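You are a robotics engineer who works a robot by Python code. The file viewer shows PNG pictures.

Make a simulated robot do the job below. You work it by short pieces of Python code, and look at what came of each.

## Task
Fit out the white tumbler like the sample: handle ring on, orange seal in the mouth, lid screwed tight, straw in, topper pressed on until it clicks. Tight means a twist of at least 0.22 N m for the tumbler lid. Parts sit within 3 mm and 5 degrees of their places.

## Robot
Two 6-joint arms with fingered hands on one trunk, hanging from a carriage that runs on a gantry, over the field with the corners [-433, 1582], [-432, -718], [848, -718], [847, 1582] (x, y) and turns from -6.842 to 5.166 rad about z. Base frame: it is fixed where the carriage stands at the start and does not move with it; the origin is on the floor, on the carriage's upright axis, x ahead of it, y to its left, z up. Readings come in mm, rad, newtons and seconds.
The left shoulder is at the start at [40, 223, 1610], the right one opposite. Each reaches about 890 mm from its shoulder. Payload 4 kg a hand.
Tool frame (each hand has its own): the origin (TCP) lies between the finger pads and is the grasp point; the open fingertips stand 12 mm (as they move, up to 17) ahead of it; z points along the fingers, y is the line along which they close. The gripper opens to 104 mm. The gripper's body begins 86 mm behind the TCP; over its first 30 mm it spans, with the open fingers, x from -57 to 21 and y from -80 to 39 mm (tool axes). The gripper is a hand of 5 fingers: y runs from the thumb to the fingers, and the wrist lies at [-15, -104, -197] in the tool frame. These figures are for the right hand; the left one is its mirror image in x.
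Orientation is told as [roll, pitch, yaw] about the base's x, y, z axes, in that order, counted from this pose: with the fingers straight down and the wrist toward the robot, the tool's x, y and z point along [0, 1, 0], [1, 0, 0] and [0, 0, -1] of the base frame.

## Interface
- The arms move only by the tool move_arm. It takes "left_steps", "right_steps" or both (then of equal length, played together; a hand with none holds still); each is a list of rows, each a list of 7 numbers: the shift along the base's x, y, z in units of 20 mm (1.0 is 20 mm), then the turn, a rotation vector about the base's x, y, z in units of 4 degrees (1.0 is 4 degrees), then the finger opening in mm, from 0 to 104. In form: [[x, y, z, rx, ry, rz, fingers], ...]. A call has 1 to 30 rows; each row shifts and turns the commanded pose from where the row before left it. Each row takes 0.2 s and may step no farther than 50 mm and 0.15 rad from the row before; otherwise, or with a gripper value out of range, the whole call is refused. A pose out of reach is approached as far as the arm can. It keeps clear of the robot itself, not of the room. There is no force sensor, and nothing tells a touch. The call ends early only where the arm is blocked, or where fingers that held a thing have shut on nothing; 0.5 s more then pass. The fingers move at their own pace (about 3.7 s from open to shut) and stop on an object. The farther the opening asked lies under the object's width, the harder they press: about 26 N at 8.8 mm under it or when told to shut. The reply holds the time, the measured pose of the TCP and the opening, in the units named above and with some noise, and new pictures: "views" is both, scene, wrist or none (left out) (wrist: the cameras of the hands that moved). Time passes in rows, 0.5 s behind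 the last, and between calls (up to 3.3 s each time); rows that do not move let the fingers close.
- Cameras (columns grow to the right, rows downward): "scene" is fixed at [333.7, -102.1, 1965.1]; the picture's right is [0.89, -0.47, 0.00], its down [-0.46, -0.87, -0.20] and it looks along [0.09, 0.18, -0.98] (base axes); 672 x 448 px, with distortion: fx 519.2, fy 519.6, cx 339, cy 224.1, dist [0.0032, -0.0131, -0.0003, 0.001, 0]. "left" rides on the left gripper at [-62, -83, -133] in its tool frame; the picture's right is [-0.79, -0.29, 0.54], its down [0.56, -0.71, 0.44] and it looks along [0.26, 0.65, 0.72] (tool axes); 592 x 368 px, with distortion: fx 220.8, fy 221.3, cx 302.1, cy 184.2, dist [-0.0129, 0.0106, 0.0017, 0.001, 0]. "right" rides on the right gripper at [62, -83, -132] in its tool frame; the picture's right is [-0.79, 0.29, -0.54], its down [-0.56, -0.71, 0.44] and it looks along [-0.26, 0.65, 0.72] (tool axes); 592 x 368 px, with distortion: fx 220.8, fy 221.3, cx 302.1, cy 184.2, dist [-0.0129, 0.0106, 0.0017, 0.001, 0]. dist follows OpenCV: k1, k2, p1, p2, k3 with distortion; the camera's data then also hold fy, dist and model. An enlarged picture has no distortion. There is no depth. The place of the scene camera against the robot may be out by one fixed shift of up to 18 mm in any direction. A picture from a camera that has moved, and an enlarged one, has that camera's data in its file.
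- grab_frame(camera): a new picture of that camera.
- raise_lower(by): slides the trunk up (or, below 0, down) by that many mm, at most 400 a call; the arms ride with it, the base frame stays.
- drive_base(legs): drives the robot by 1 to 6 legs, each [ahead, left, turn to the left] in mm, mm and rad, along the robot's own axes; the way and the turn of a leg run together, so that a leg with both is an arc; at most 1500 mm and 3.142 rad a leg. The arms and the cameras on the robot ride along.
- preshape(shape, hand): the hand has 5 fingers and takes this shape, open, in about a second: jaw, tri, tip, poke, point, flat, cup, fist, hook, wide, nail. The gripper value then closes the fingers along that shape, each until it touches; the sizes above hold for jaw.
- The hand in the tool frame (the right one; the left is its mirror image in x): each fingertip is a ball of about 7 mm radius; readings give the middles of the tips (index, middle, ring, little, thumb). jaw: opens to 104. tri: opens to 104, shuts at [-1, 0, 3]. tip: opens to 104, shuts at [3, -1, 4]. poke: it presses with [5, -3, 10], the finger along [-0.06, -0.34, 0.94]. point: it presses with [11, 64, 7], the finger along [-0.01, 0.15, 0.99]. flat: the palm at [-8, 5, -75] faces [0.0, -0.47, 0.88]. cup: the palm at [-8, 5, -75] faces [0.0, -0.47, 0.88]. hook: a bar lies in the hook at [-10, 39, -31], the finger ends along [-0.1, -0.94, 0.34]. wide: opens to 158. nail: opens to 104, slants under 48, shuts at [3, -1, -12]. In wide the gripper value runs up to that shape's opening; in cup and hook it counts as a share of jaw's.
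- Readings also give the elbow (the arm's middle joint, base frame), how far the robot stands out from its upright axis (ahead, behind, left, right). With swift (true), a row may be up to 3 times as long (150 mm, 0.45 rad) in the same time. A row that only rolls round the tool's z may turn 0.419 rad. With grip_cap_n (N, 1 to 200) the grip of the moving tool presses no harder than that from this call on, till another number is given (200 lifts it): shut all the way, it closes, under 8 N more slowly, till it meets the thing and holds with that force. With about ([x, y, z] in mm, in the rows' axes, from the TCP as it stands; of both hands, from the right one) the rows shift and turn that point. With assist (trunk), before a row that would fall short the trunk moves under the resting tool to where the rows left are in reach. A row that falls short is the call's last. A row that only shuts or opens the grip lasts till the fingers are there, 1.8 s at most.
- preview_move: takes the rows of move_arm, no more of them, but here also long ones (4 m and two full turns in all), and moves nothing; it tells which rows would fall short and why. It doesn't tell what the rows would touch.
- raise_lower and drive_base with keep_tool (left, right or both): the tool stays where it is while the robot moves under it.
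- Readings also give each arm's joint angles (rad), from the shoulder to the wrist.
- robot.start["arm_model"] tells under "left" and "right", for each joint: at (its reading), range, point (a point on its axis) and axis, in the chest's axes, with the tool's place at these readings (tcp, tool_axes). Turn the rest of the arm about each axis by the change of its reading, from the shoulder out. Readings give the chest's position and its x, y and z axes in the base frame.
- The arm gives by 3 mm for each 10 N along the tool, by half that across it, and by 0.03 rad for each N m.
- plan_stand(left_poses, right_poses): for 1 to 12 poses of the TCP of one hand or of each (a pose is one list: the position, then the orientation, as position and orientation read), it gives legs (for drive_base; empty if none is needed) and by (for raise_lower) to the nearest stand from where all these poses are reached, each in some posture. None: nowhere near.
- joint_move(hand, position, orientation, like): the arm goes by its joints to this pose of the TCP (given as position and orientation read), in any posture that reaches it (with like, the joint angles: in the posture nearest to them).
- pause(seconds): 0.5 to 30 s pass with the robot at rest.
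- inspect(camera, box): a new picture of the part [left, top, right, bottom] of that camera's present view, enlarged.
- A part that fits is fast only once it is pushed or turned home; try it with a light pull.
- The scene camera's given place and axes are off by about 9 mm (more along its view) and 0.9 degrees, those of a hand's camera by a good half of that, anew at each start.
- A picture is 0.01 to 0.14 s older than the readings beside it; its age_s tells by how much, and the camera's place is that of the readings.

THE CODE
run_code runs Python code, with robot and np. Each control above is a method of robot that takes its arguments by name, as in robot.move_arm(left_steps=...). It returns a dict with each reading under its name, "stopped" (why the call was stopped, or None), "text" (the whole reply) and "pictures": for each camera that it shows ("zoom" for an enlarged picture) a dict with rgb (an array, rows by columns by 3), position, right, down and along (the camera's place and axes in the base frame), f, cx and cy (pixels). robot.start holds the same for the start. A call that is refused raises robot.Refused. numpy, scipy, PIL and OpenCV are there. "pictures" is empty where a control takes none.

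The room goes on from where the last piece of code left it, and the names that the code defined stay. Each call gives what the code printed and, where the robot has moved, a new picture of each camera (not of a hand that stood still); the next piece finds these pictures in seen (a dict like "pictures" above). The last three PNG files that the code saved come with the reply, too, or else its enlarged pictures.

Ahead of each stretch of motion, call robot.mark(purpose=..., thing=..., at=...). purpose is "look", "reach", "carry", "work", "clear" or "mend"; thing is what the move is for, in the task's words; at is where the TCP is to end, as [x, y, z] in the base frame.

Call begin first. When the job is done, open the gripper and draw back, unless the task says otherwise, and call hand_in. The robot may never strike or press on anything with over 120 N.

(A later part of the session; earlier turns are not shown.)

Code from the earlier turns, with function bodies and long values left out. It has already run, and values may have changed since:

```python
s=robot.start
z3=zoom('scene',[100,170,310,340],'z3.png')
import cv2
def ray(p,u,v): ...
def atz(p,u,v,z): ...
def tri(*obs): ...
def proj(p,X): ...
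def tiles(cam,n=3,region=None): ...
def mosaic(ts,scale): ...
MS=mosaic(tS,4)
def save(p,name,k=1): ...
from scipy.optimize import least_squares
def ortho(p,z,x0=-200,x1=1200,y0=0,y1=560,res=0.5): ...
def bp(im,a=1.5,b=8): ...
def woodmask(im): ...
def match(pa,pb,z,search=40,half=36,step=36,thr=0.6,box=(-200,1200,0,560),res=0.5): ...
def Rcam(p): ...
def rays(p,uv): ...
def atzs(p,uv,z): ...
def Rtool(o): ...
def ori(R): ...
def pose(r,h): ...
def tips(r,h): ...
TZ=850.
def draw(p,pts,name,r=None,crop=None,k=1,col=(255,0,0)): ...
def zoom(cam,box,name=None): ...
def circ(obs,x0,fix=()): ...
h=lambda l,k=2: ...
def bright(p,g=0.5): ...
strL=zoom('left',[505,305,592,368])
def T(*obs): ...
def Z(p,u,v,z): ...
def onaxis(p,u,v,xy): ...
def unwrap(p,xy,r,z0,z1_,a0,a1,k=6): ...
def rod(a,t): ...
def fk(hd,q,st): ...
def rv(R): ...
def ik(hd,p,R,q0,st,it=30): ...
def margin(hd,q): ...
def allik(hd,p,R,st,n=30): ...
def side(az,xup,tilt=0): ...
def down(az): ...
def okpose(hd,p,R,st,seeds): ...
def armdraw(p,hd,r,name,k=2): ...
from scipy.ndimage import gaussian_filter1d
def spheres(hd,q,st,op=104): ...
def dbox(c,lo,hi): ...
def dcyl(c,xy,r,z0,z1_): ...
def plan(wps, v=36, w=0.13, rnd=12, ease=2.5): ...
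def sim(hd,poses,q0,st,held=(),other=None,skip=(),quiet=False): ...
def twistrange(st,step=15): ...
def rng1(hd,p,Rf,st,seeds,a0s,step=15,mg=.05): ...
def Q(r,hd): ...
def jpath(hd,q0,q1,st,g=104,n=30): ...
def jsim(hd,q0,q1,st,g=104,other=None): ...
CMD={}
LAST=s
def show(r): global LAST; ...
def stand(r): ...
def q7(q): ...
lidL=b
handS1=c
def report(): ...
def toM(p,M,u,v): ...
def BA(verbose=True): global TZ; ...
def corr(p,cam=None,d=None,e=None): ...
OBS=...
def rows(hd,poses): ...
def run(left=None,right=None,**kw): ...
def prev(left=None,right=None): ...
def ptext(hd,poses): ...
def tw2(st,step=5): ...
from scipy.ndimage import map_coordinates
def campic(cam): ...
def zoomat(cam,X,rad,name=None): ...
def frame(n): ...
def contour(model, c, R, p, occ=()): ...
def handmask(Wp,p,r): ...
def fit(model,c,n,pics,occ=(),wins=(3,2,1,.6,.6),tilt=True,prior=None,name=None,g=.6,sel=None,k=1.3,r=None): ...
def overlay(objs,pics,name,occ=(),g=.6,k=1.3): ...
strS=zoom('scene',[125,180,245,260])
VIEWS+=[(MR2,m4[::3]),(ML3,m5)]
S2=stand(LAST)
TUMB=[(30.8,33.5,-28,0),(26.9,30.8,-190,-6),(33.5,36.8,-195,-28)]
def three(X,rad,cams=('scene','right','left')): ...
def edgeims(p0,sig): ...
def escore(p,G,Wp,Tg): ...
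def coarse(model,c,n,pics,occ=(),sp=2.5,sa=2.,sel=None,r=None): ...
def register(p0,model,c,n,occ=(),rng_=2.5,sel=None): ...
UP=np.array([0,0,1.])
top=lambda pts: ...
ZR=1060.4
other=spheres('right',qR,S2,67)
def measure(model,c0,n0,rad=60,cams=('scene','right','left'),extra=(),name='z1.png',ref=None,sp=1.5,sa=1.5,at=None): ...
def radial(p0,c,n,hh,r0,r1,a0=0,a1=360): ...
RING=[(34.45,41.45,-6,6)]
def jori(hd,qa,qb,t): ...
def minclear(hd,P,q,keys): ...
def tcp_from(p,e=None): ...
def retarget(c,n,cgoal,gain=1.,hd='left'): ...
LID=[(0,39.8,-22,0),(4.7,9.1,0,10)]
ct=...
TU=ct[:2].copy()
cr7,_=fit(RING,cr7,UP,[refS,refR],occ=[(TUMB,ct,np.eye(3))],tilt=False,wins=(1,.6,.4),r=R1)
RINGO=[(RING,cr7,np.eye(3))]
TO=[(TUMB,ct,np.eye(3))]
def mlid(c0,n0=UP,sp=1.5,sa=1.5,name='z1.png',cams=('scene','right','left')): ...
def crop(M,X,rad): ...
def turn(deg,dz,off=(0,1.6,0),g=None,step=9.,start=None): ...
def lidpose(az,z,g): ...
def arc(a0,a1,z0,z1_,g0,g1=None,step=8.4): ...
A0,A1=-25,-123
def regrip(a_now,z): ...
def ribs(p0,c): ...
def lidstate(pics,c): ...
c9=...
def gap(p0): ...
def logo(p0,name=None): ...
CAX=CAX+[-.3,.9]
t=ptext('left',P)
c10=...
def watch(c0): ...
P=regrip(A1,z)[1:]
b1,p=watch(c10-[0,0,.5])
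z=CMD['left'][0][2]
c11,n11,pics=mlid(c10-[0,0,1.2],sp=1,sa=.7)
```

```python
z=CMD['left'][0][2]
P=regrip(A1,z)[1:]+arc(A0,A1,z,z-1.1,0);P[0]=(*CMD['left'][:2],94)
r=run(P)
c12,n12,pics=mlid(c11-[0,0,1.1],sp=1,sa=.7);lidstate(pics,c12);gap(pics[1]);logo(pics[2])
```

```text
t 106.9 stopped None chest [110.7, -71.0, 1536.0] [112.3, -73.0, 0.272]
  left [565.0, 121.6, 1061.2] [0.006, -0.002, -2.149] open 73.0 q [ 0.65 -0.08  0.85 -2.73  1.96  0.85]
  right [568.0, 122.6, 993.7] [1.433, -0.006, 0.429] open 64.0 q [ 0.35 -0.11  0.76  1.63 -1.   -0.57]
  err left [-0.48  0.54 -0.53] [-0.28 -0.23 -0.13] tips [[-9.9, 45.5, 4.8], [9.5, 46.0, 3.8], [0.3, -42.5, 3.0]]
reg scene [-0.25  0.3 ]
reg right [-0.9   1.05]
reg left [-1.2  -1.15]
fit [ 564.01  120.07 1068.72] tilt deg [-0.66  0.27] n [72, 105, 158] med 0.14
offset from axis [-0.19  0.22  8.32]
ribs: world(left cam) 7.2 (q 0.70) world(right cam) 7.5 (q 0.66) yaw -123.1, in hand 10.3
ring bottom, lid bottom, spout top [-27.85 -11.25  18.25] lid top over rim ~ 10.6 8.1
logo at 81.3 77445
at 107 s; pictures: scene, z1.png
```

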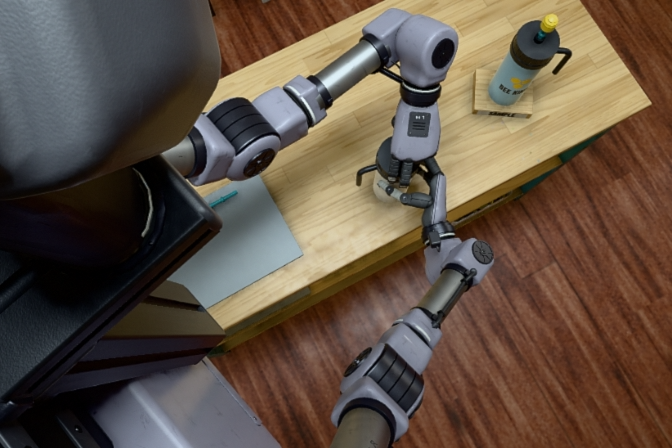

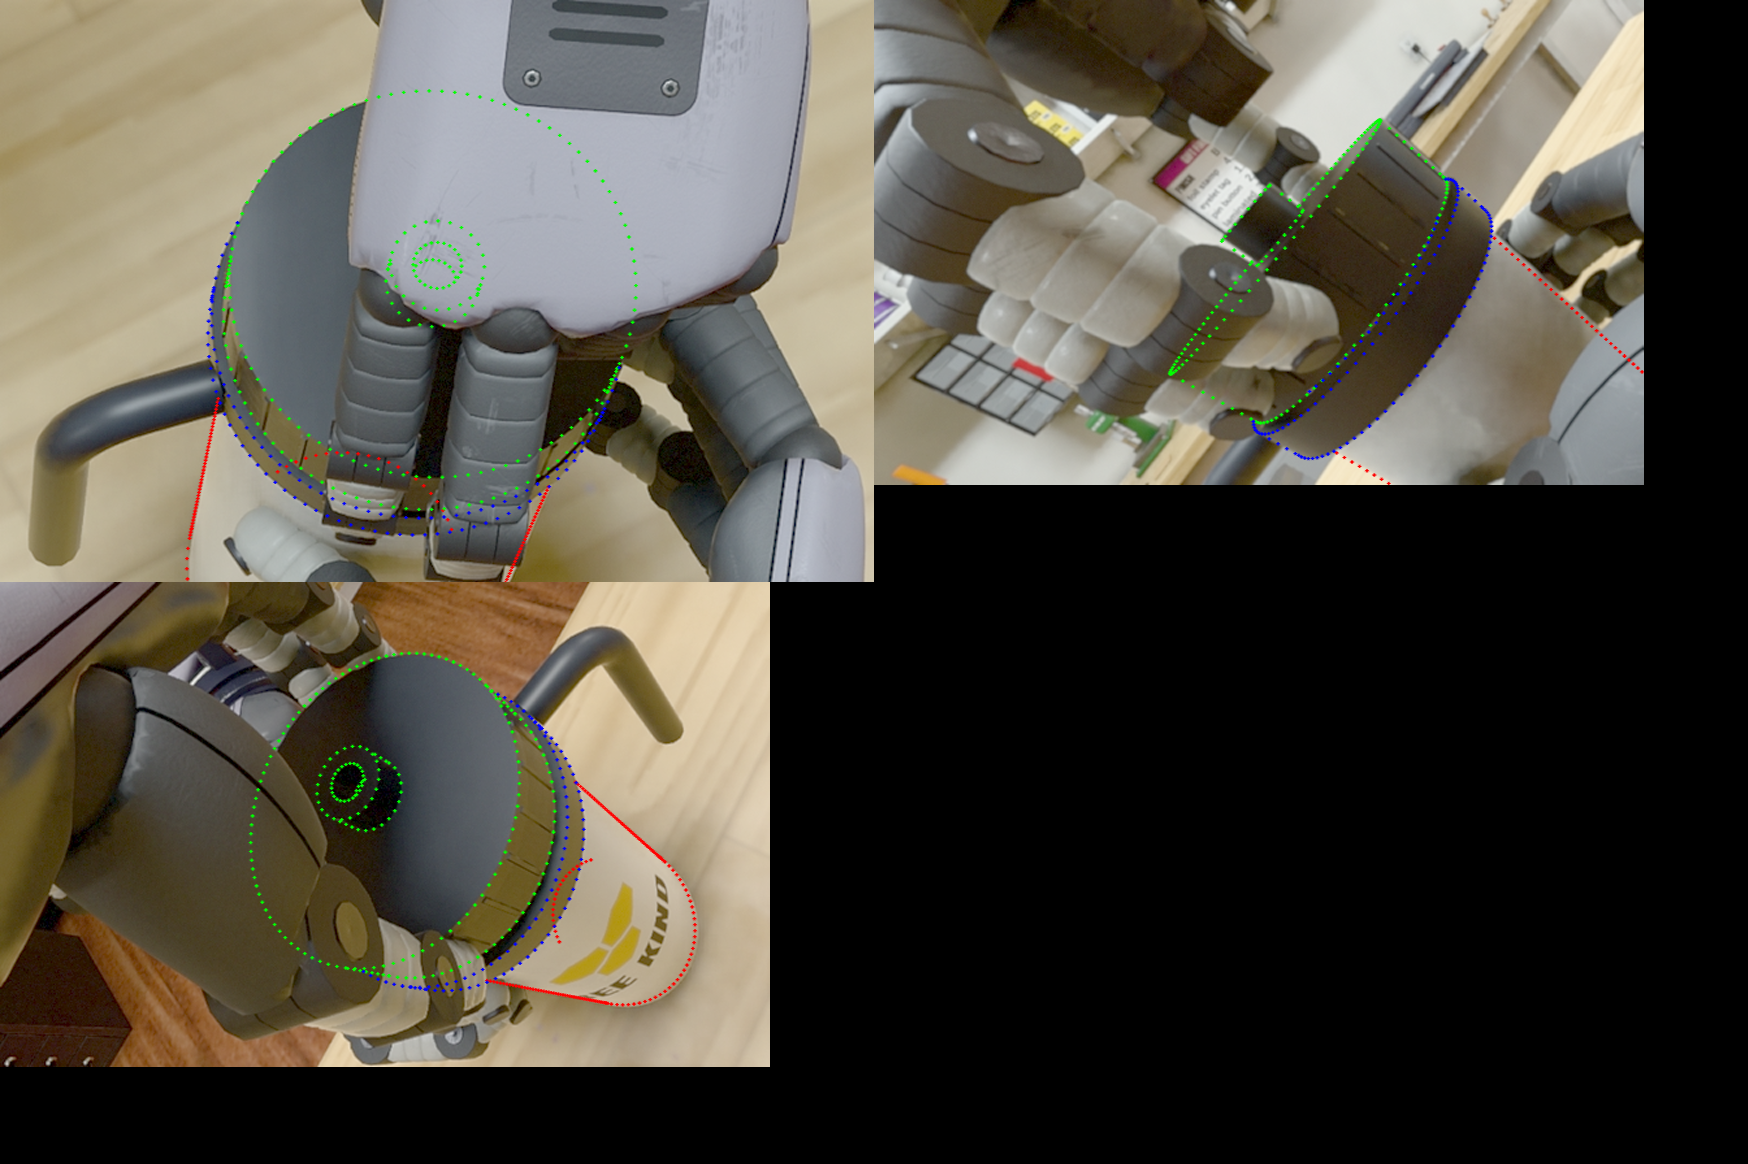

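```python
z=CMD['left'][0][2]+.8
P=regrip(A1,z)[1:];P[0]=(*CMD['left'][:2],94)
r=run(P+arc(A0,-55,z,z-.35,0),grip_cap_n=16)
b1,p=watch(c12-[0,0,.3]);save(bright(p,.5),'z1.png',1.5)
```

```text
t 113.6 stopped None chest [110.6, -71.1, 1535.9] [112.3, -73.0, 0.272]
  left [562.1, 120.5, 1064.7] [0.003, -0.001, -0.959] open 71.0 q [ 0.27 -0.01  1.45 -2.55  1.48  1.93]
  right [568.3, 122.4, 993.6] [1.433, -0.006, 0.429] open 65.0 q [ 0.35 -0.11  0.75  1.63 -1.   -0.57]
  err left [-1.59 -0.53  2.52] [ 0.05 -0.17  0.05] tips [[-9.8, 45.6, 4.1], [9.6, 45.5, 4.3], [-0.3, -43.4, 3.3]]
reg right [-0.5  0.6]
ribs [8.62 0.67]
ring bottom, lid bottom, spout top [-27.9  -11.75  17.95] lid top over rim ~ 10.15 7.85
at 114 s; pictures: scene, left, z1.png
```

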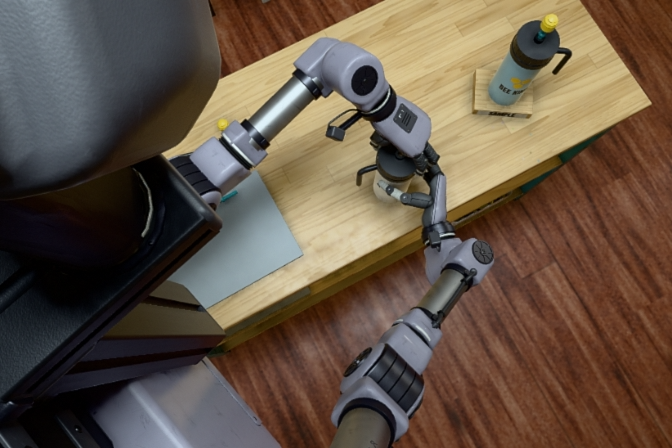

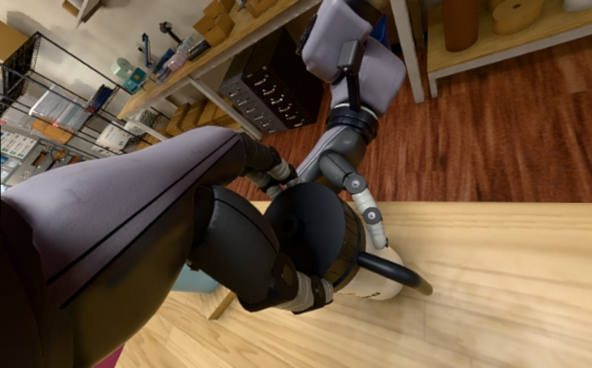

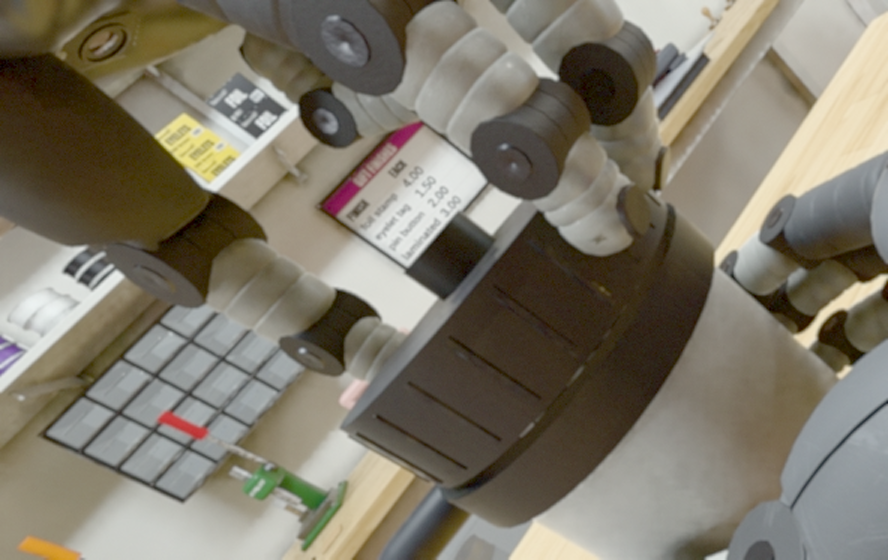

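```python
def inhand(c0):
    p=zoomat('left',[*TU,ZR-25],75);register(p,LID,c0,UP,RINGO,rng_=4.5)
    a,qv=ribs(p,c0);yaw=np.degrees(ori(tcp_from(p)[1])[2]);print('left cam: ribs %.1f q %.2f yaw %.2f in hand %.1f'%(a,qv,yaw,(a-yaw)%15));return p
cL=np.array([*TU,ZR+7.8])
pa=inhand(cL);AZ=-55
z=CMD['left'][0][2]
r=run(arc(AZ,AZ-22,z,z-.25,0,step=6));AZ-=22
b1,p=watch(cL);pb_=inhand(cL);save(np.hstack([bright(pa,.5),bright(pb_,.5),bright(p,.5)]),'z1.png')
```

```text
reg left [-0.4 -1.3]
left cam: ribs 7.7 q 0.64 yaw -54.90 in hand 2.6
t 115.1 stopped None chest [110.7, -71.0, 1535.9] [112.3, -73.0, 0.272]
  left [562.5, 121.2, 1062.4] [0.002, -0.003, -1.348] open 70.5 q [ 0.39 -0.01  1.26 -2.5   1.66  1.58]
  right [568.2, 122.5, 993.6] [1.433, -0.006, 0.428] open 65.3 q [ 0.35 -0.11  0.75  1.63 -1.   -0.57]
  err left [-1.75 -0.08  0.47] [-0.14 -0.15 -0.23] tips [[-9.8, 45.6, 4.1], [9.6, 45.5, 4.3], [-0.3, -43.4, 3.3]]
reg right [-0.5  0.7]
ribs [0.97 0.74]
ring bottom, lid bottom, spout top [-27.9   -8.65  22.7 ] lid top over rim ~ 13.25 12.6
reg left [ 0.35 -1.2 ]
left cam: ribs 0.4 q 0.61 yaw -77.26 in hand 2.6
at 115 s; pictures: scene, left, z1.png
```

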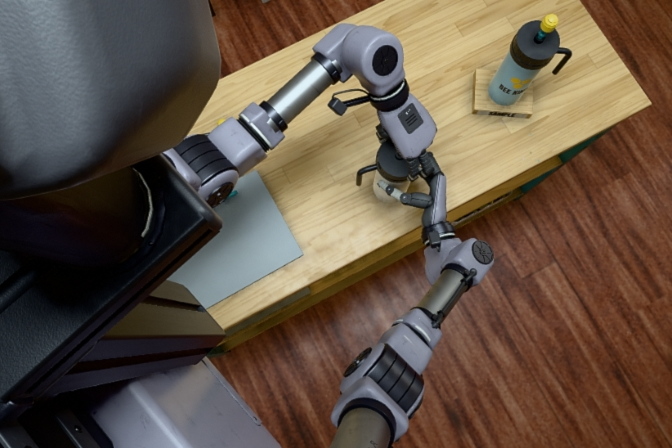

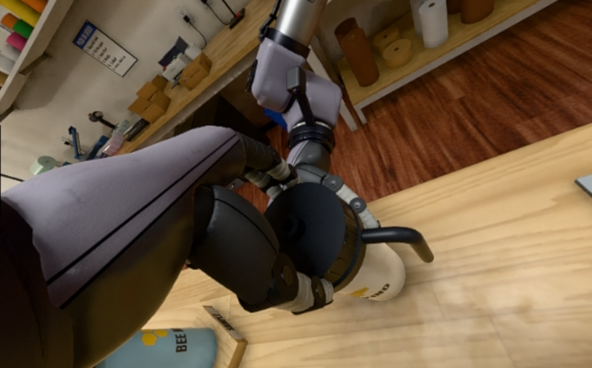

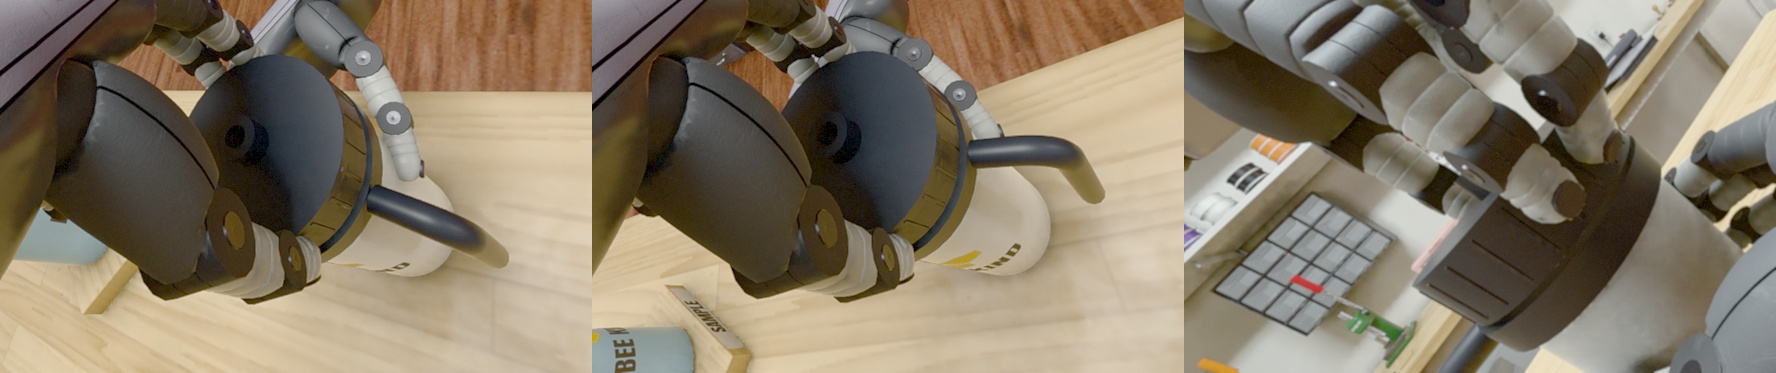

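```python
def more(deg,step=6):
    global AZ,pb_
    z=CMD['left'][0][2];pa=pb_
    r=run(arc(AZ,AZ-deg,z,z-deg/90,0,step=step));AZ-=deg
    b1,p=watch(cL);pb_=inhand(cL);save(np.hstack([bright(pa,.5),bright(pb_,.5),bright(p,.5)]),'z1.png');print('AZ',AZ,'right tips',r['right_fingertips'])
more(20)
```

```text
t 116.6 stopped None chest [110.5, -71.0, 1535.9] [112.3, -73.0, 0.272]
  left [564.3, 121.9, 1063.2] [0.006, -0.002, -1.67] open 70.0 q [ 0.5  -0.03  1.09 -2.55  1.8   1.29]
  right [566.3, 124.1, 992.6] [1.433, -0.006, 0.412] open 65.3 q [ 0.33 -0.12  0.78  1.63 -0.98 -0.56]
  err left [-0.5   0.59  1.5 ] [-0.15 -0.33  1.32] tips [[-9.8, 45.6, 4.1], [9.6, 45.5, 4.3], [-3.0, -42.2, 3.0]]
reg right [-0.25  1.7 ]
ribs [1.14 0.67]
ring bottom, lid bottom, spout top [-27.95 -12.2   17.7 ] lid top over rim ~ 9.75 7.65
reg left [ 0.2 -0.7]
left cam: ribs 1.5 q 0.65 yaw -95.77 in hand 7.2
AZ -97 right tips [[9.5, 35.9, 4.2], [-9.9, 37.1, 4.1], [-28.9, 36.9, 0.4], [-49.8, 32.6, -12.8], [0.9, -44.4, 3.0]]
at 117 s; pictures: scene, left, z1.png
```

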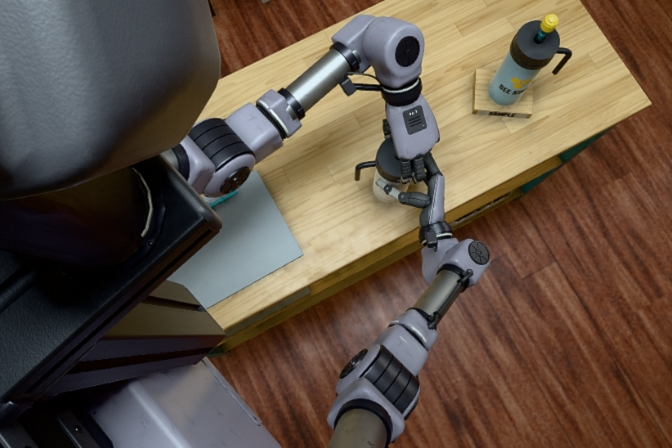

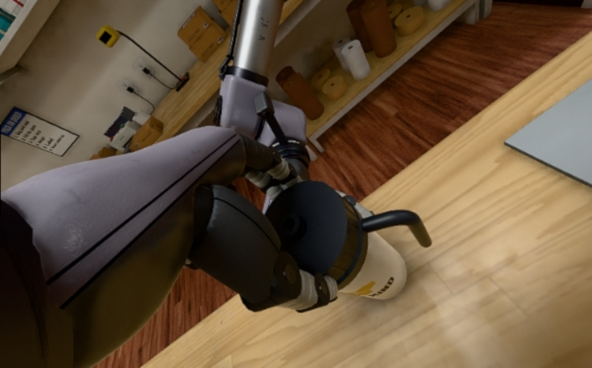

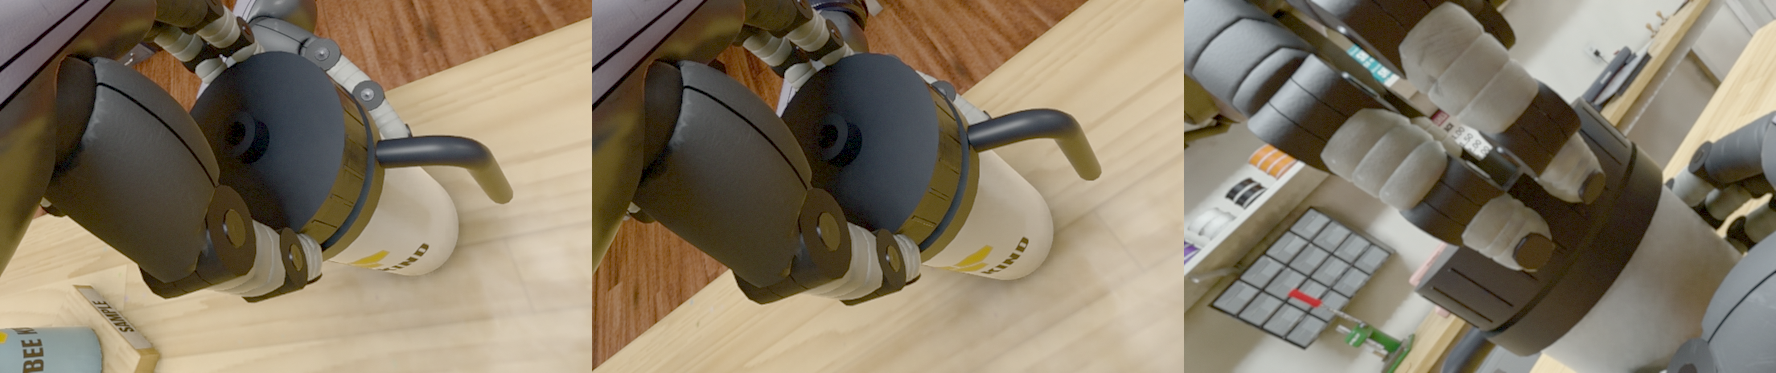

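```python
e0=T((handS1,936/1.5,414/1.5),(lidL,1027/2.4,64/2.4))[0];e1=Z(z3,421,59,e0[2]);print(e0,e1,np.linalg.norm(e1-e0))
STRAW=[(0,4,-254,0),(4,7,-36.5,-33.5)]
sc_,sn_=fit(STRAW,e1,e1-e0,[strS,strL,lidL],wins=(1.5,1,.6,.6),name='z2.png',r=s,k=1.1)
azs=np.degrees(np.arctan2(sn_[1],sn_[0]));print(azs)
OBS['tumbler']=lambda c:min(dcyl(c,TU,37,860,1060),dcyl(c,TU,40.3,1046,1068.5),dcyl(c,TU,9.2,1046,1078.5))
Rst=down(azs-90);gs=sc_-17*sn_;pb=gs+[0,0,32]
p0,R0_,_=CMD['left']
P=[(p0,R0_,96)]+plan([(p0,R0_,96),(p0+[0,0,42],R0_,96),(p0+[-75,34,36],down(-94),84),(pb+[8,-4,20],Rst,38),(pb,Rst,34)],v=28,rnd=9,ease=3)
sim('left',P,Q(LAST,'left'),S2,other=other);t=ptext('left',P+[(gs,Rst,30)]);print(t)
if t.startswith('every'):
    robot.mark(purpose='clear',thing='lid',at=(p0+[0,0,40]).tolist())
    r=run(P[:1])
    robot.mark(purpose='reach',thing='straw',at=(gs+[0,0,2]).tolist())
    r=run(P[1:])
```

```text
[  8.45 253.4  880.55] [261.7  259.09 880.55] 253.3173989062322
fit [261.82 260.96 879.31] tilt deg [99.95  2.95 -0.69] n [144, 88, 87] med 0.19
1.6891462169076885
left 19 rows; margin (0.05, 5, (0.33, 0.08, 1.45, -2.41, 1.95, 1.42)) sv 0.36 maxdq 0.12 end [-0.31  0.5   1.39 -1.98  1.38  1.03] 
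    {'table': (39.5, 'itip', 18), 'mat': (30.4, 'itip', 18), 'tumbler': (6.9, 'itip', 0), 'straw': (13.7, 'mtip', 18), 'handle': (10.9, 'itip', 0), 'other': (31.0, 'rtip/palm', 0)}
every row is in reach
t 118.3 stopped None chest [110.5, -71.0, 1535.9] [112.3, -73.1, 0.272]
  left [563.8, 123.1, 1062.4] [0.005, -0.001, -1.694] open 95.7 q [ 0.5  -0.03  1.09 -2.55  1.81  1.27]
  right [567.4, 119.7, 993.0] [1.431, -0.004, 0.433] open 63.0 q [ 0.35 -0.11  0.76  1.62 -1.   -0.56]
  err left [-1.    1.79  0.7 ] [-0.09 -0.28 -0.06] tips [[-10.1, 54.6, 3.2], [10.2, 55.5, 4.1], [1.0, -56.1, 3.5]]
t 122.4 stopped None chest [110.6, -71.0, 1535.9] [112.3, -73.1, 0.272]
  left [243.1, 260.2, 913.1] [0.003, -0.003, -1.544] open 31.3 q [-0.33  0.51  1.4  -1.97  1.38  1.02]
  right [567.5, 119.7, 992.9] [1.431, -0.004, 0.433] open 62.8 q [ 0.35 -0.11  0.76  1.62 -1.   -0.56]
  err left [-1.73 -0.26  1.67] [-0.17 -0.18 -0.15] tips [[-8.1, 23.1, 3.7], [9.5, 23.6, 3.7], [0.5, -23.8, 2.5]]
at 122 s; pictures: scene, left, z2.png
```

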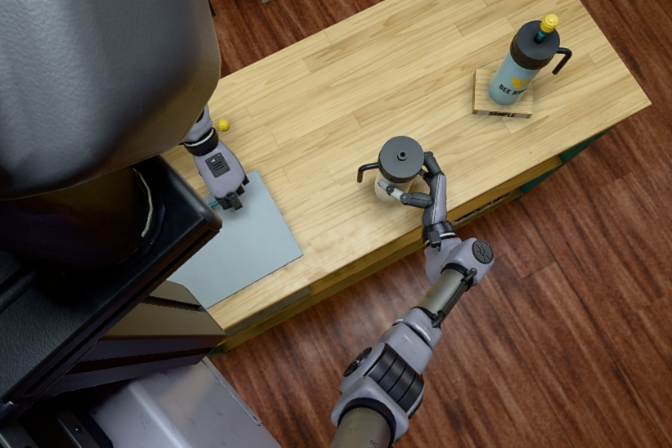

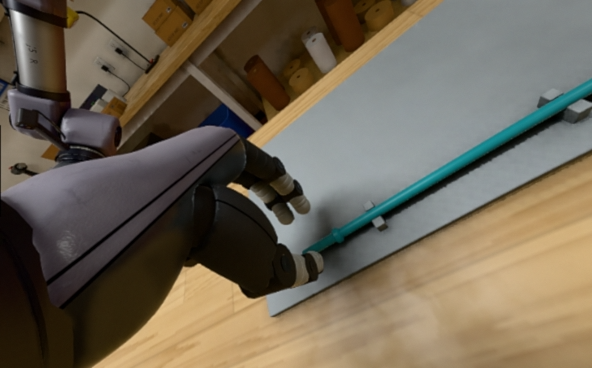

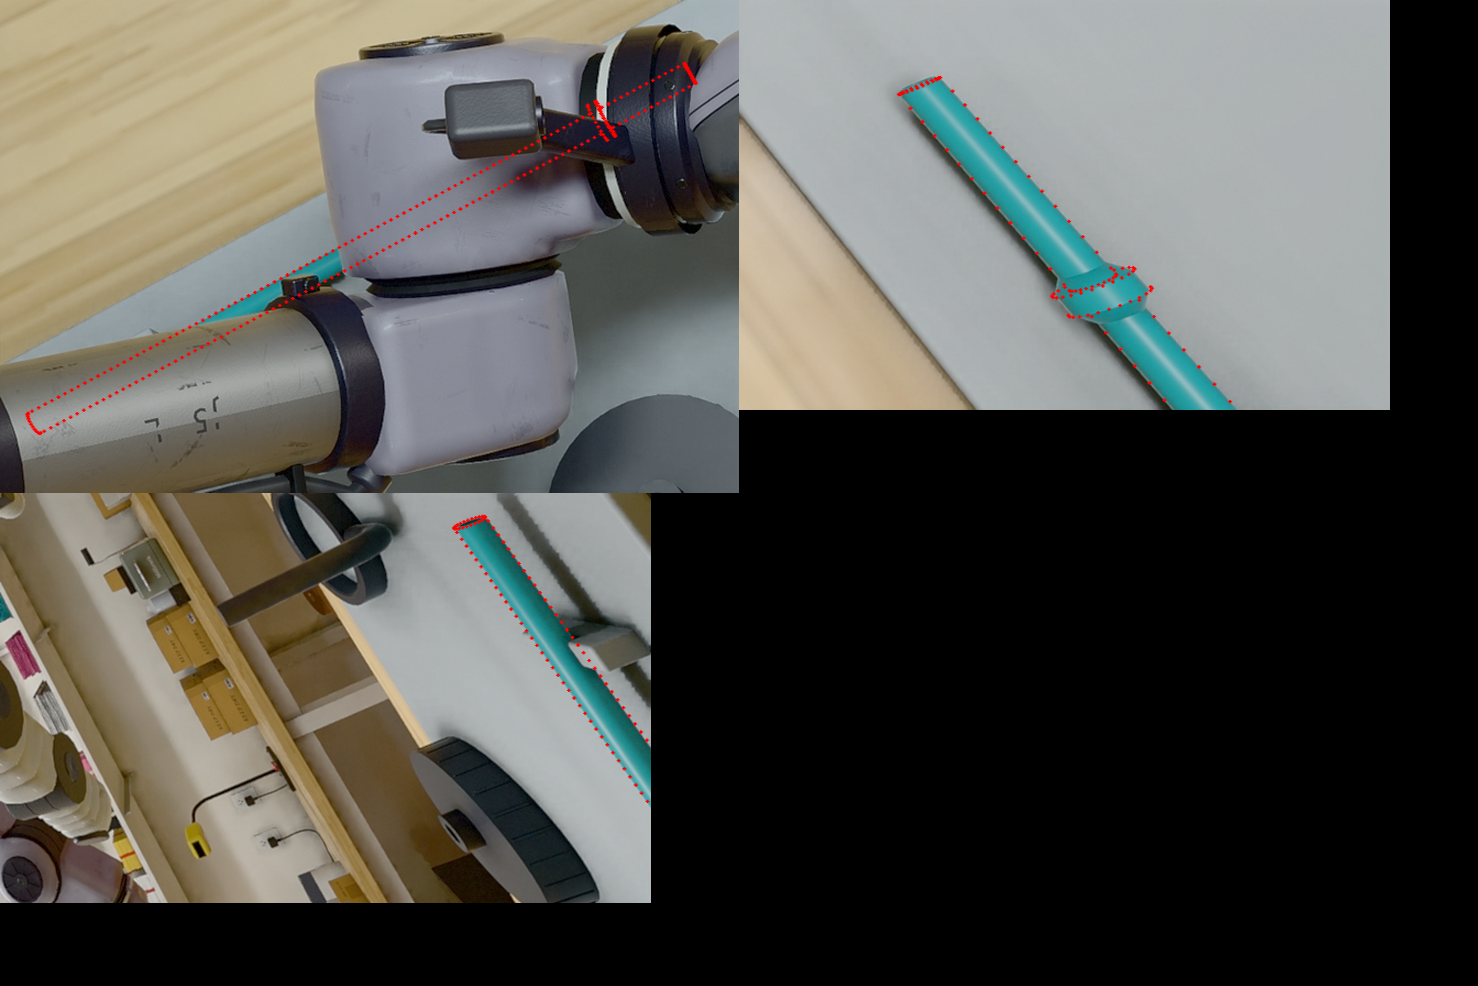

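```python
ML5=mosaic(tiles('left',3,(210,0,592,368)),3)
m7=match(corr(MS),corr(ML5),TZ,search=16,half=24,step=14,thr=.7,box=(-100,450,0,420));print(len(m7),m7[:,7:].mean(0))
VIEWS.append((ML5,m7));BA(False);print(TZ,ML5['e'])
STRAW=[(0,3.85,-254,0),(3.85,6.6,-36.5,-33.5)]
a=zoomat('left',gs-[30,0,0],55);b=zoom('left',[400,60,592,220])
sc_,sn_=fit(STRAW,e1,e1-e0,[z3,a,b,lidL],wins=(1.5,1,.6,.6),name='z2.png',r=s,k=1.1)
pt,Rt=tcp_from(a);print('straw top in tool',Rt.T@(sc_-pt),Rt.T@sn_)
pics=three([*TU,ZR-10],62,('scene','right'))
cL2,nL2=fit(LID,*coarse(LID,cL,UP,pics,sa=1),pics,wins=(1,.6,.6))
cR2,nR2=fit(RING,*coarse(RING,cL2-[0,0,29.8],nL2,pics,[(LID,cL2,frame(nL2))],sp=1,sa=1),pics,[(LID,cL2,frame(nL2))],wins=(1,.6,.6))
overlay([(LID,cL2,frame(nL2)),(RING,cR2,frame(nR2)),(TUMB,cL2-7.7*nL2,frame(nL2))],pics,'z1.png',g=.5)
```

```text
52 [ 0.04 -0.55]
860.8143077833437 [-0.12 -0.57 -0.61 -0.    0.    0.  ]
fit [262.18 259.66 876.92] tilt deg [99.96  2.15 -1.77] n [281, 154, 133, 87] med 0.23
straw top in tool [17.82  0.7  37.21] [1.   0.01 0.02]
fit [ 566.86  116.14 1068.43] tilt deg [ 0.39 -0.49] n [231, 178] med 0.13
fit [ 566.8   117.32 1037.86] tilt deg [1.19 0.21] n [112, 107] med 0.1
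at 122 s; pictures: z2.png, z1.png
```

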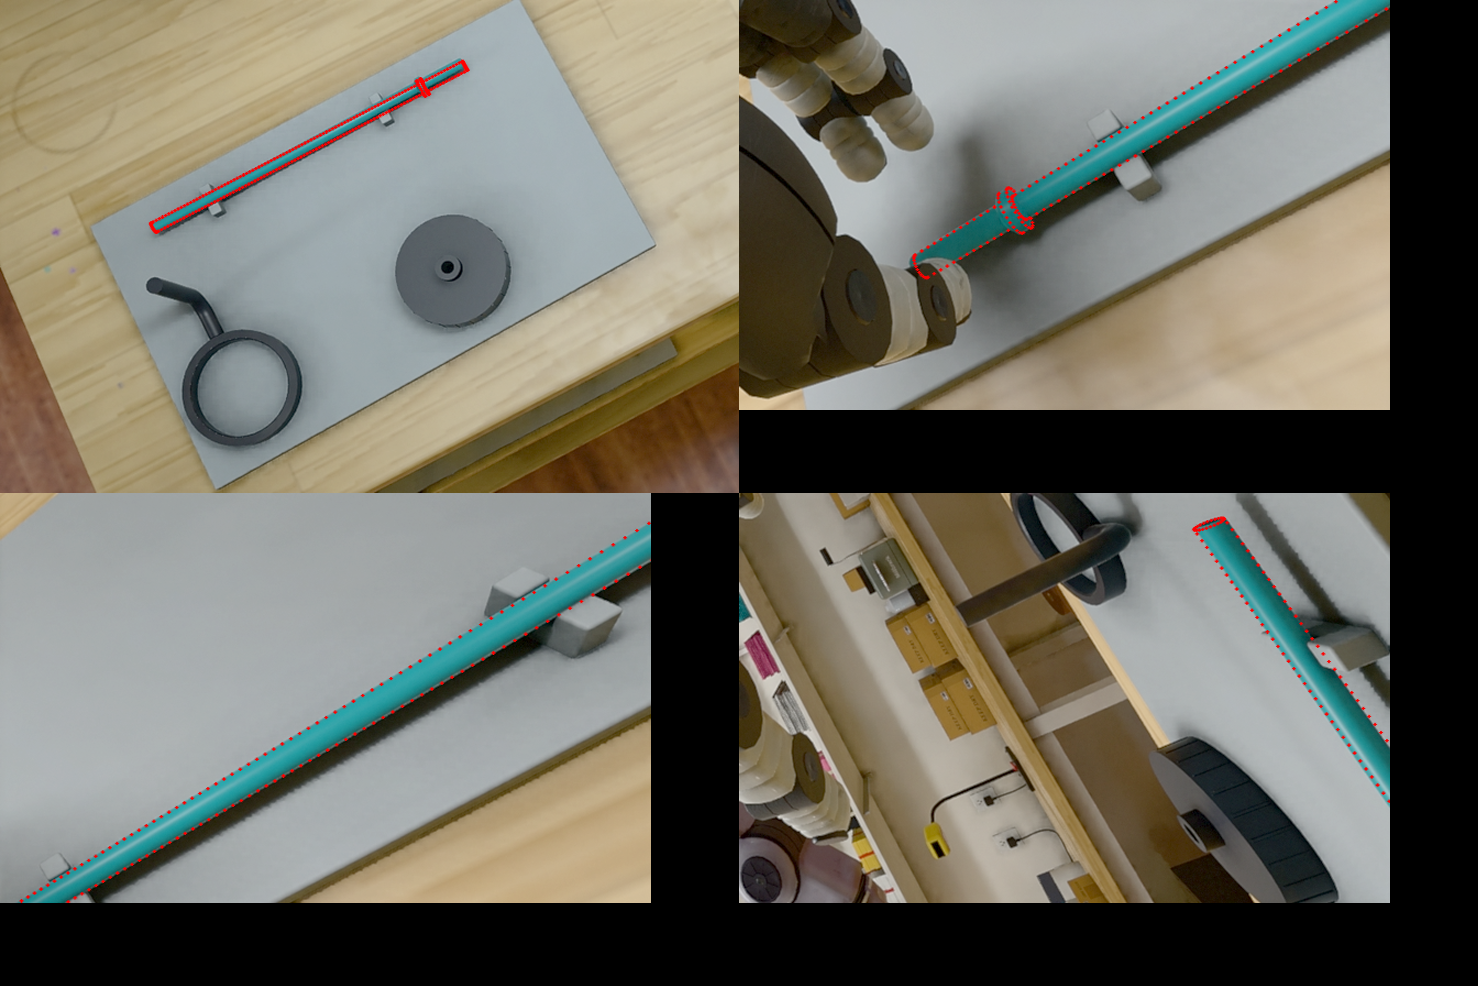

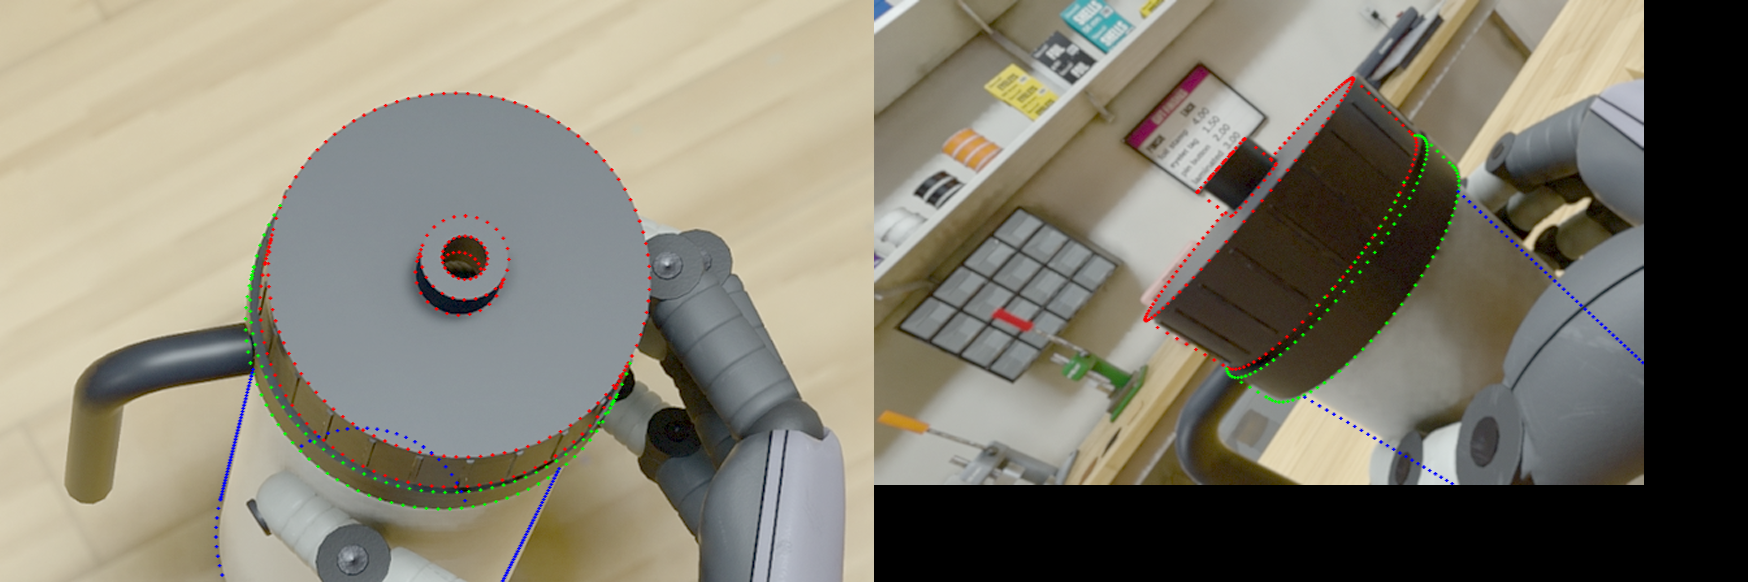

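```python
def teal(p):
    f=cv2.GaussianBlur(p['rgb'].astype(np.float32),(0,0),.7);return ((f[...,1]+f[...,2])/2-f[...,0])/((f[...,1]+f[...,2])/2+12)
def centreline(p0,c,n,s0,s1,w=9,step=2,thr=.33,wd=(6,9.6)):
    p=corr(p0);Tm=teal(p0);out=[];H_,W_=Tm.shape
    for s_ in np.arange(s0,s1,step):
        X=c+s_*n;v=np.cross(n,X-p['position']);v/=np.linalg.norm(v);ts=np.arange(-w,w,.05);uv=proj(p,X+np.outer(ts,v))
        ins=(uv>1).all(1)&(uv[:,0]<W_-2)&(uv[:,1]<H_-2)
        m=(map_coordinates(Tm,[uv[:,1],uv[:,0]],order=1)>thr)&ins
        if m.sum()<20: continue
        i0,i1=np.nonzero(m)[0][[0,-1]]
        if i0==0 or i1==len(ts)-1 or not(ins[i0-1] and ins[i1+1]): continue
        if wd[0]<ts[i1]-ts[i0]<wd[1]:
            d=X+v*(ts[i0]+ts[i1])/2-p['position'];out.append((p['position'],d/np.linalg.norm(d),ts[i1]-ts[i0],s_))
    return out
def linefit(obs,c,n,wd=0.):
    Fm=frame(n)
    def f(x):
        cc=c+Fm[:,:2]@x[:2];nn=n+Fm[:,:2]@x[2:]/100
        return np.r_[[(lambda v:(cc-o)@v/np.linalg.norm(v))(np.cross(nn,d)) for o,d,_,_ in obs],x[:2]*1e-2,x[2:]*(1e-2+wd)]
    so=least_squares(f,np.zeros(4),loss='soft_l1',f_scale=.15);x=so.x;nn=n+Fm[:,:2]@x[2:]/100
    print('line',c+Fm[:,:2]@x[:2],nn*100,'n',len(obs),'med',np.median(np.abs(so.fun)).round(2),'width',np.median([o[2] for o in obs]).round(2));return c+Fm[:,:2]@x[:2],nn/np.linalg.norm(nn)
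O=[centreline(p,sc_,sn_,-252,-2) for p in(z3,MS,a,b,lidL,strL)];print([len(o) for o in O])
linefit(O[0]+O[1]+O[2]+O[3],sc_,sn_);linefit(O[0]+O[1]+O[4]+O[5],sc_,sn_);sc2,sn2=linefit(sum(O,[]),sc_,sn_)
print(Rt.T@(sc2-pt))
```

```text
[28, 120, 60, 80, 34, 22]
line [262.21 261.11 880.18] [99.97  3.04 -0.11] n 288 med 0.05 width 8.75
line [262.2  261.2  879.95] [99.97  3.12 -0.32] n 204 med 0.06 width 9.05
line [262.21 261.16 880.07] [99.97  3.08 -0.24] n 344 med 0.06 width 8.15
[17.89 -0.8  34.06]
at 122 s; pictures: none, as the robot has not moved
```

```python
p0=CMD['left'][0];pd=p0+[.3,0,-31.7]
P=plan([CMD['left'],(pd,Rst,26)],v=10,ease=3)
r=run(P+[(pd,Rst,26),(pd,Rst,0)],grip_cap_n=12)
a=zoomat('left',gs,40);save(bright(a,.7),'z1.png',1.6)
```

```text
t 125.6 stopped None chest [110.6, -71.0, 1535.9] [112.3, -73.0, 0.272]
  left [244.6, 260.5, 881.6] [0.001, -0.003, -1.544] open 0.6 q [-0.28  0.46  1.26 -2.01  1.35  0.93]
  right [567.4, 119.8, 993.0] [1.431, -0.004, 0.433] open 63.8 q [ 0.35 -0.11  0.76  1.62 -1.   -0.56]
  err left [-0.53  0.04  1.87] [-0.17 -0.06 -0.15] tips [[-6.0, 5.7, 2.9], [9.9, 3.1, 2.4], [-0.6, -3.5, 1.0]]
at 126 s; pictures: scene, left, z1.png
```

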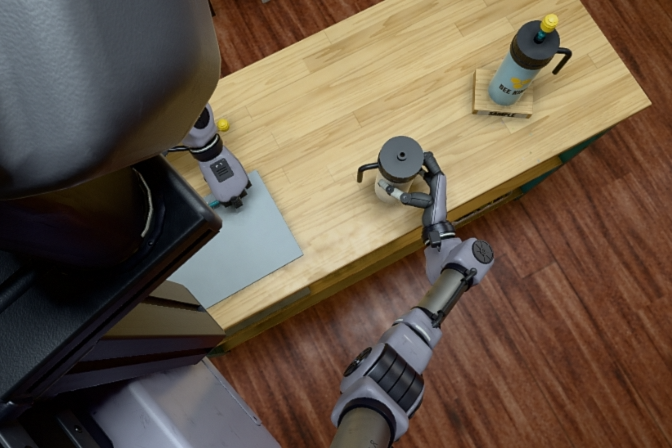

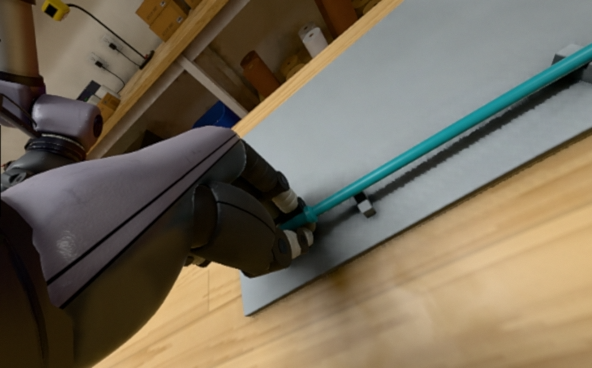

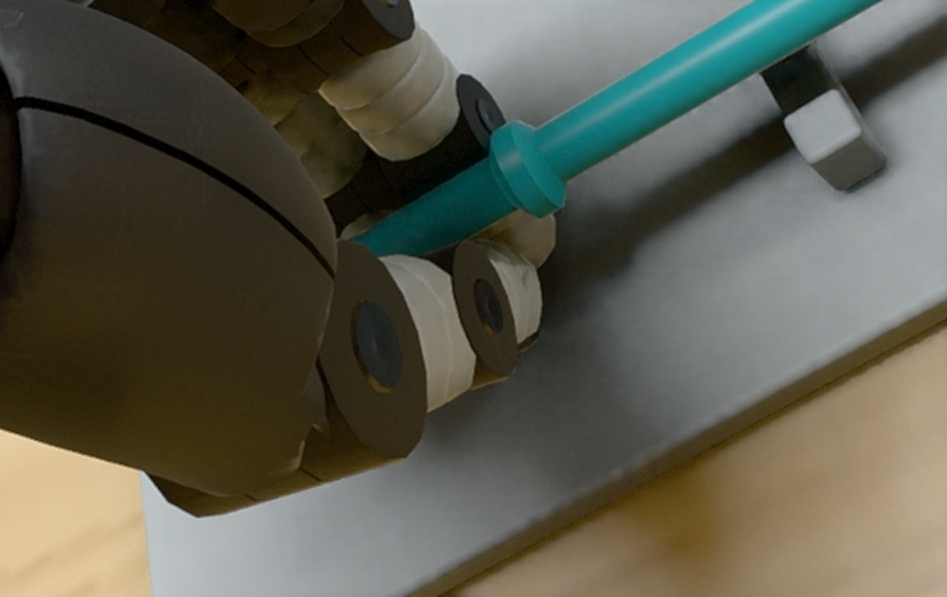

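```python
b=zoom('left',[400,30,592,200]);c=zoomat('scene',gs,40);save(bright(c,.6),'z2.png',1.6)
pt,Rt=tcp_from(a);c0=sc2+[0,0,12];n0=sn2+[0,0,.055];n0/=np.linalg.norm(n0)
for _ in range(2):
    O=[centreline(p,c0,n0,-252,-2,w=12) for p in(a,b,c)];print([len(o) for o in O]);c0,n0=linefit(sum(O,[]),c0,n0)
print(pt,'in tool',Rt.T@(c0-17*n0-pt),Rt.T@n0,'at far support',c0-207*n0)
bd=onaxis(a,527/1.6,170/1.6,(c0-35*n0)[:2]);print(bd,c0-35*n0)
d=zoom('left',[255,185,335,265]);save(bright(d,.5),'z1.png',2)
e=zoom('left',[520,25,592,100]);save(bright(e,.7),'z3.png',1.3)
```

```text
[25, 76, 9]
line [262.17 258.12 894.48] [99.8   1.84  6.21] n 110 med 0.03 width 7.6
[24, 76, 10]
line [262.21 257.78 893.96] [99.86  1.24  5.29] n 110 med 0.03 width 7.55
[244.82 259.64 880.58] in tool [  0.38   2.12 -12.47] [ 1.    0.02 -0.05] at far support [ 55.52 255.22 883.01]
[226.91 257.13 891.06] [227.26 257.35 892.11]
at 126 s; pictures: z2.png, z1.png, z3.png
```

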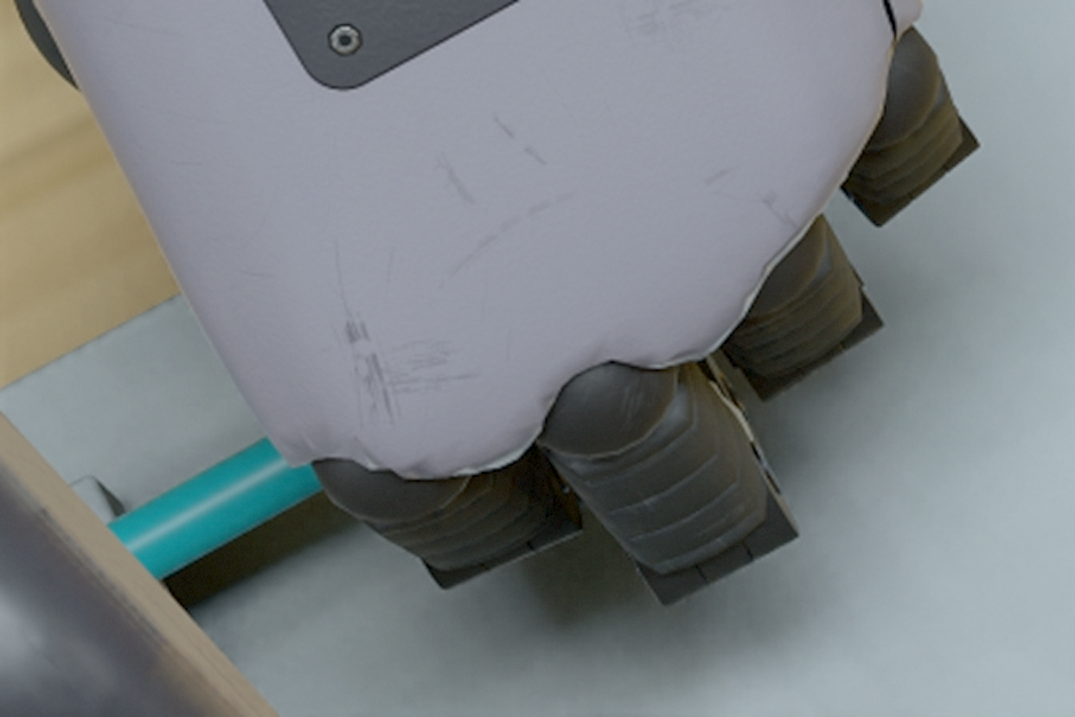

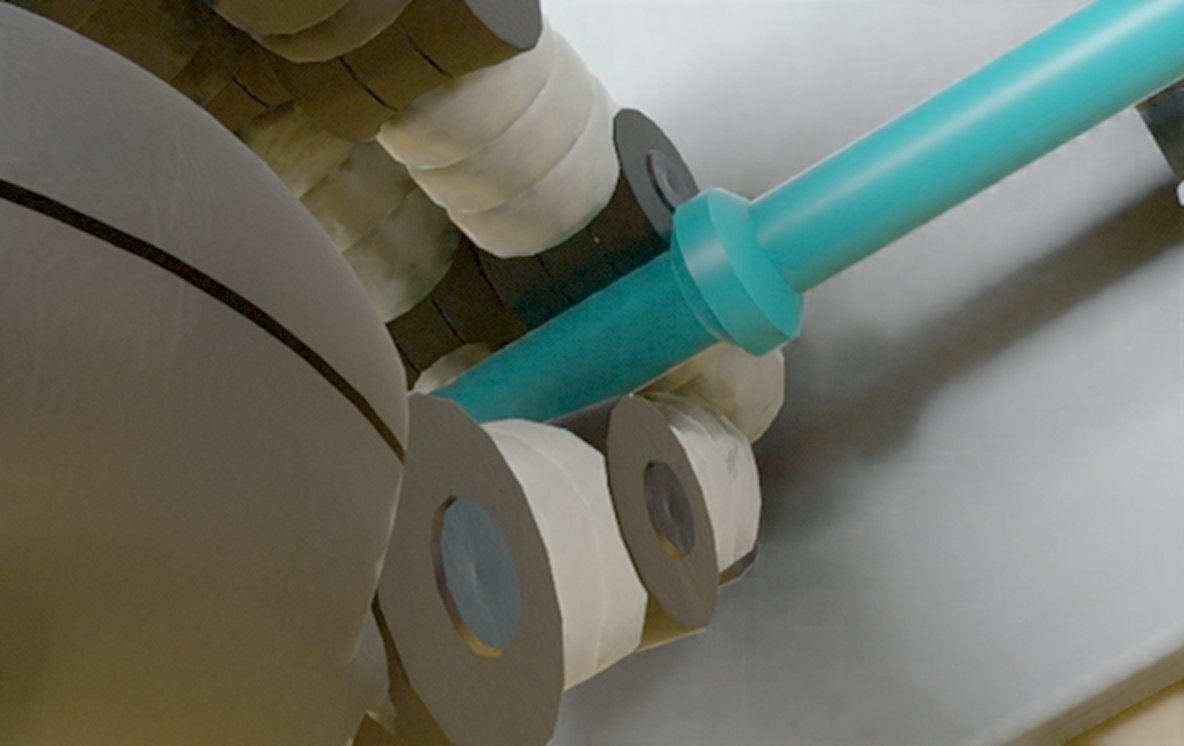

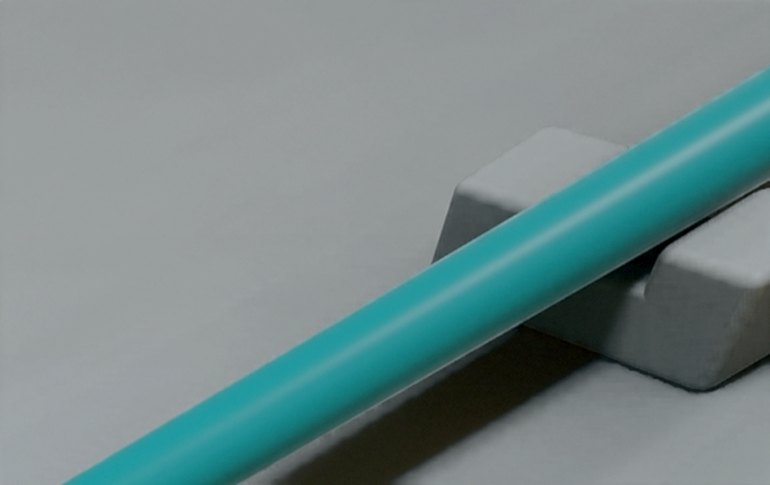

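```python
p0=CMD['left'][0]
robot.mark(purpose='mend',thing='straw',at=(p0+[0,1,2.6]).tolist())
r=run([(p0+[0,1.2,0],Rst,6),(p0+[0,1.2,0],Rst,20),(p0+[0,.9,1.4],Rst,20),(p0+[0,.6,2.6],Rst,20)])
ML6=mosaic(tiles('left',3,(210,0,592,368)),3)
m8=match(corr(MS),corr(ML6),TZ,search=16,half=24,step=12,thr=.7,box=(-100,450,0,420));print(len(m8),m8[:,7:].mean(0))
VIEWS.append((ML6,m8));BA(False);print(TZ,ML6['e'])
a=zoomat('left',gs,40);b=zoom('left',[400,30,592,200]);c=zoomat('scene',gs,40)
O=[centreline(p,sc2,sn2,-252,-2,w=12) for p in(a,b,c)];print([len(o) for o in O]);c0,n0=linefit(sum(O,[]),sc2,sn2)
pt,Rt=tcp_from(a);print(pt,'in tool',Rt.T@(c0-17*n0-pt),Rt.T@(sc2-17*sn2-pt))
q=corr(a);q['rgb']=bright(a,.6);draw(q,pt+np.array(LAST['left_fingertips'])@Rt.T,'z1.png',7,k=2)
overlay([(STRAW,sc2,frame(sn2))],[a,b],'z2.png')
```

```text
t 127.3 stopped None chest [110.6, -71.0, 1535.9] [112.3, -73.0, 0.272]
  left [243.2, 262.4, 883.0] [0.001, -0.003, -1.544] open 20.5 q [-0.28  0.47  1.27 -2.    1.35  0.94]
  right [567.4, 119.8, 992.9] [1.431, -0.004, 0.433] open 64.0 q [ 0.35 -0.11  0.76  1.62 -1.   -0.56]
  err left [-1.93  1.34  0.67] [-0.17 -0.06 -0.15] tips [[-6.9, 16.7, 3.7], [9.4, 16.9, 3.4], [0.0, -18.0, 3.1]]
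47 [0.81 0.23]
860.7526376890798 [-0.27  0.03 -0.59 -0.   -0.    0.  ]
[35, 73, 10]
line [262.22 260.76 879.97] [99.96  2.73 -0.69] n 118 med 0.02 width 7.75
[244.37 261.49 882.57] in tool [0.82 1.21 2.48] [0.82 0.87 2.46]
at 127 s; pictures: scene, left, z1.png, z2.png
```

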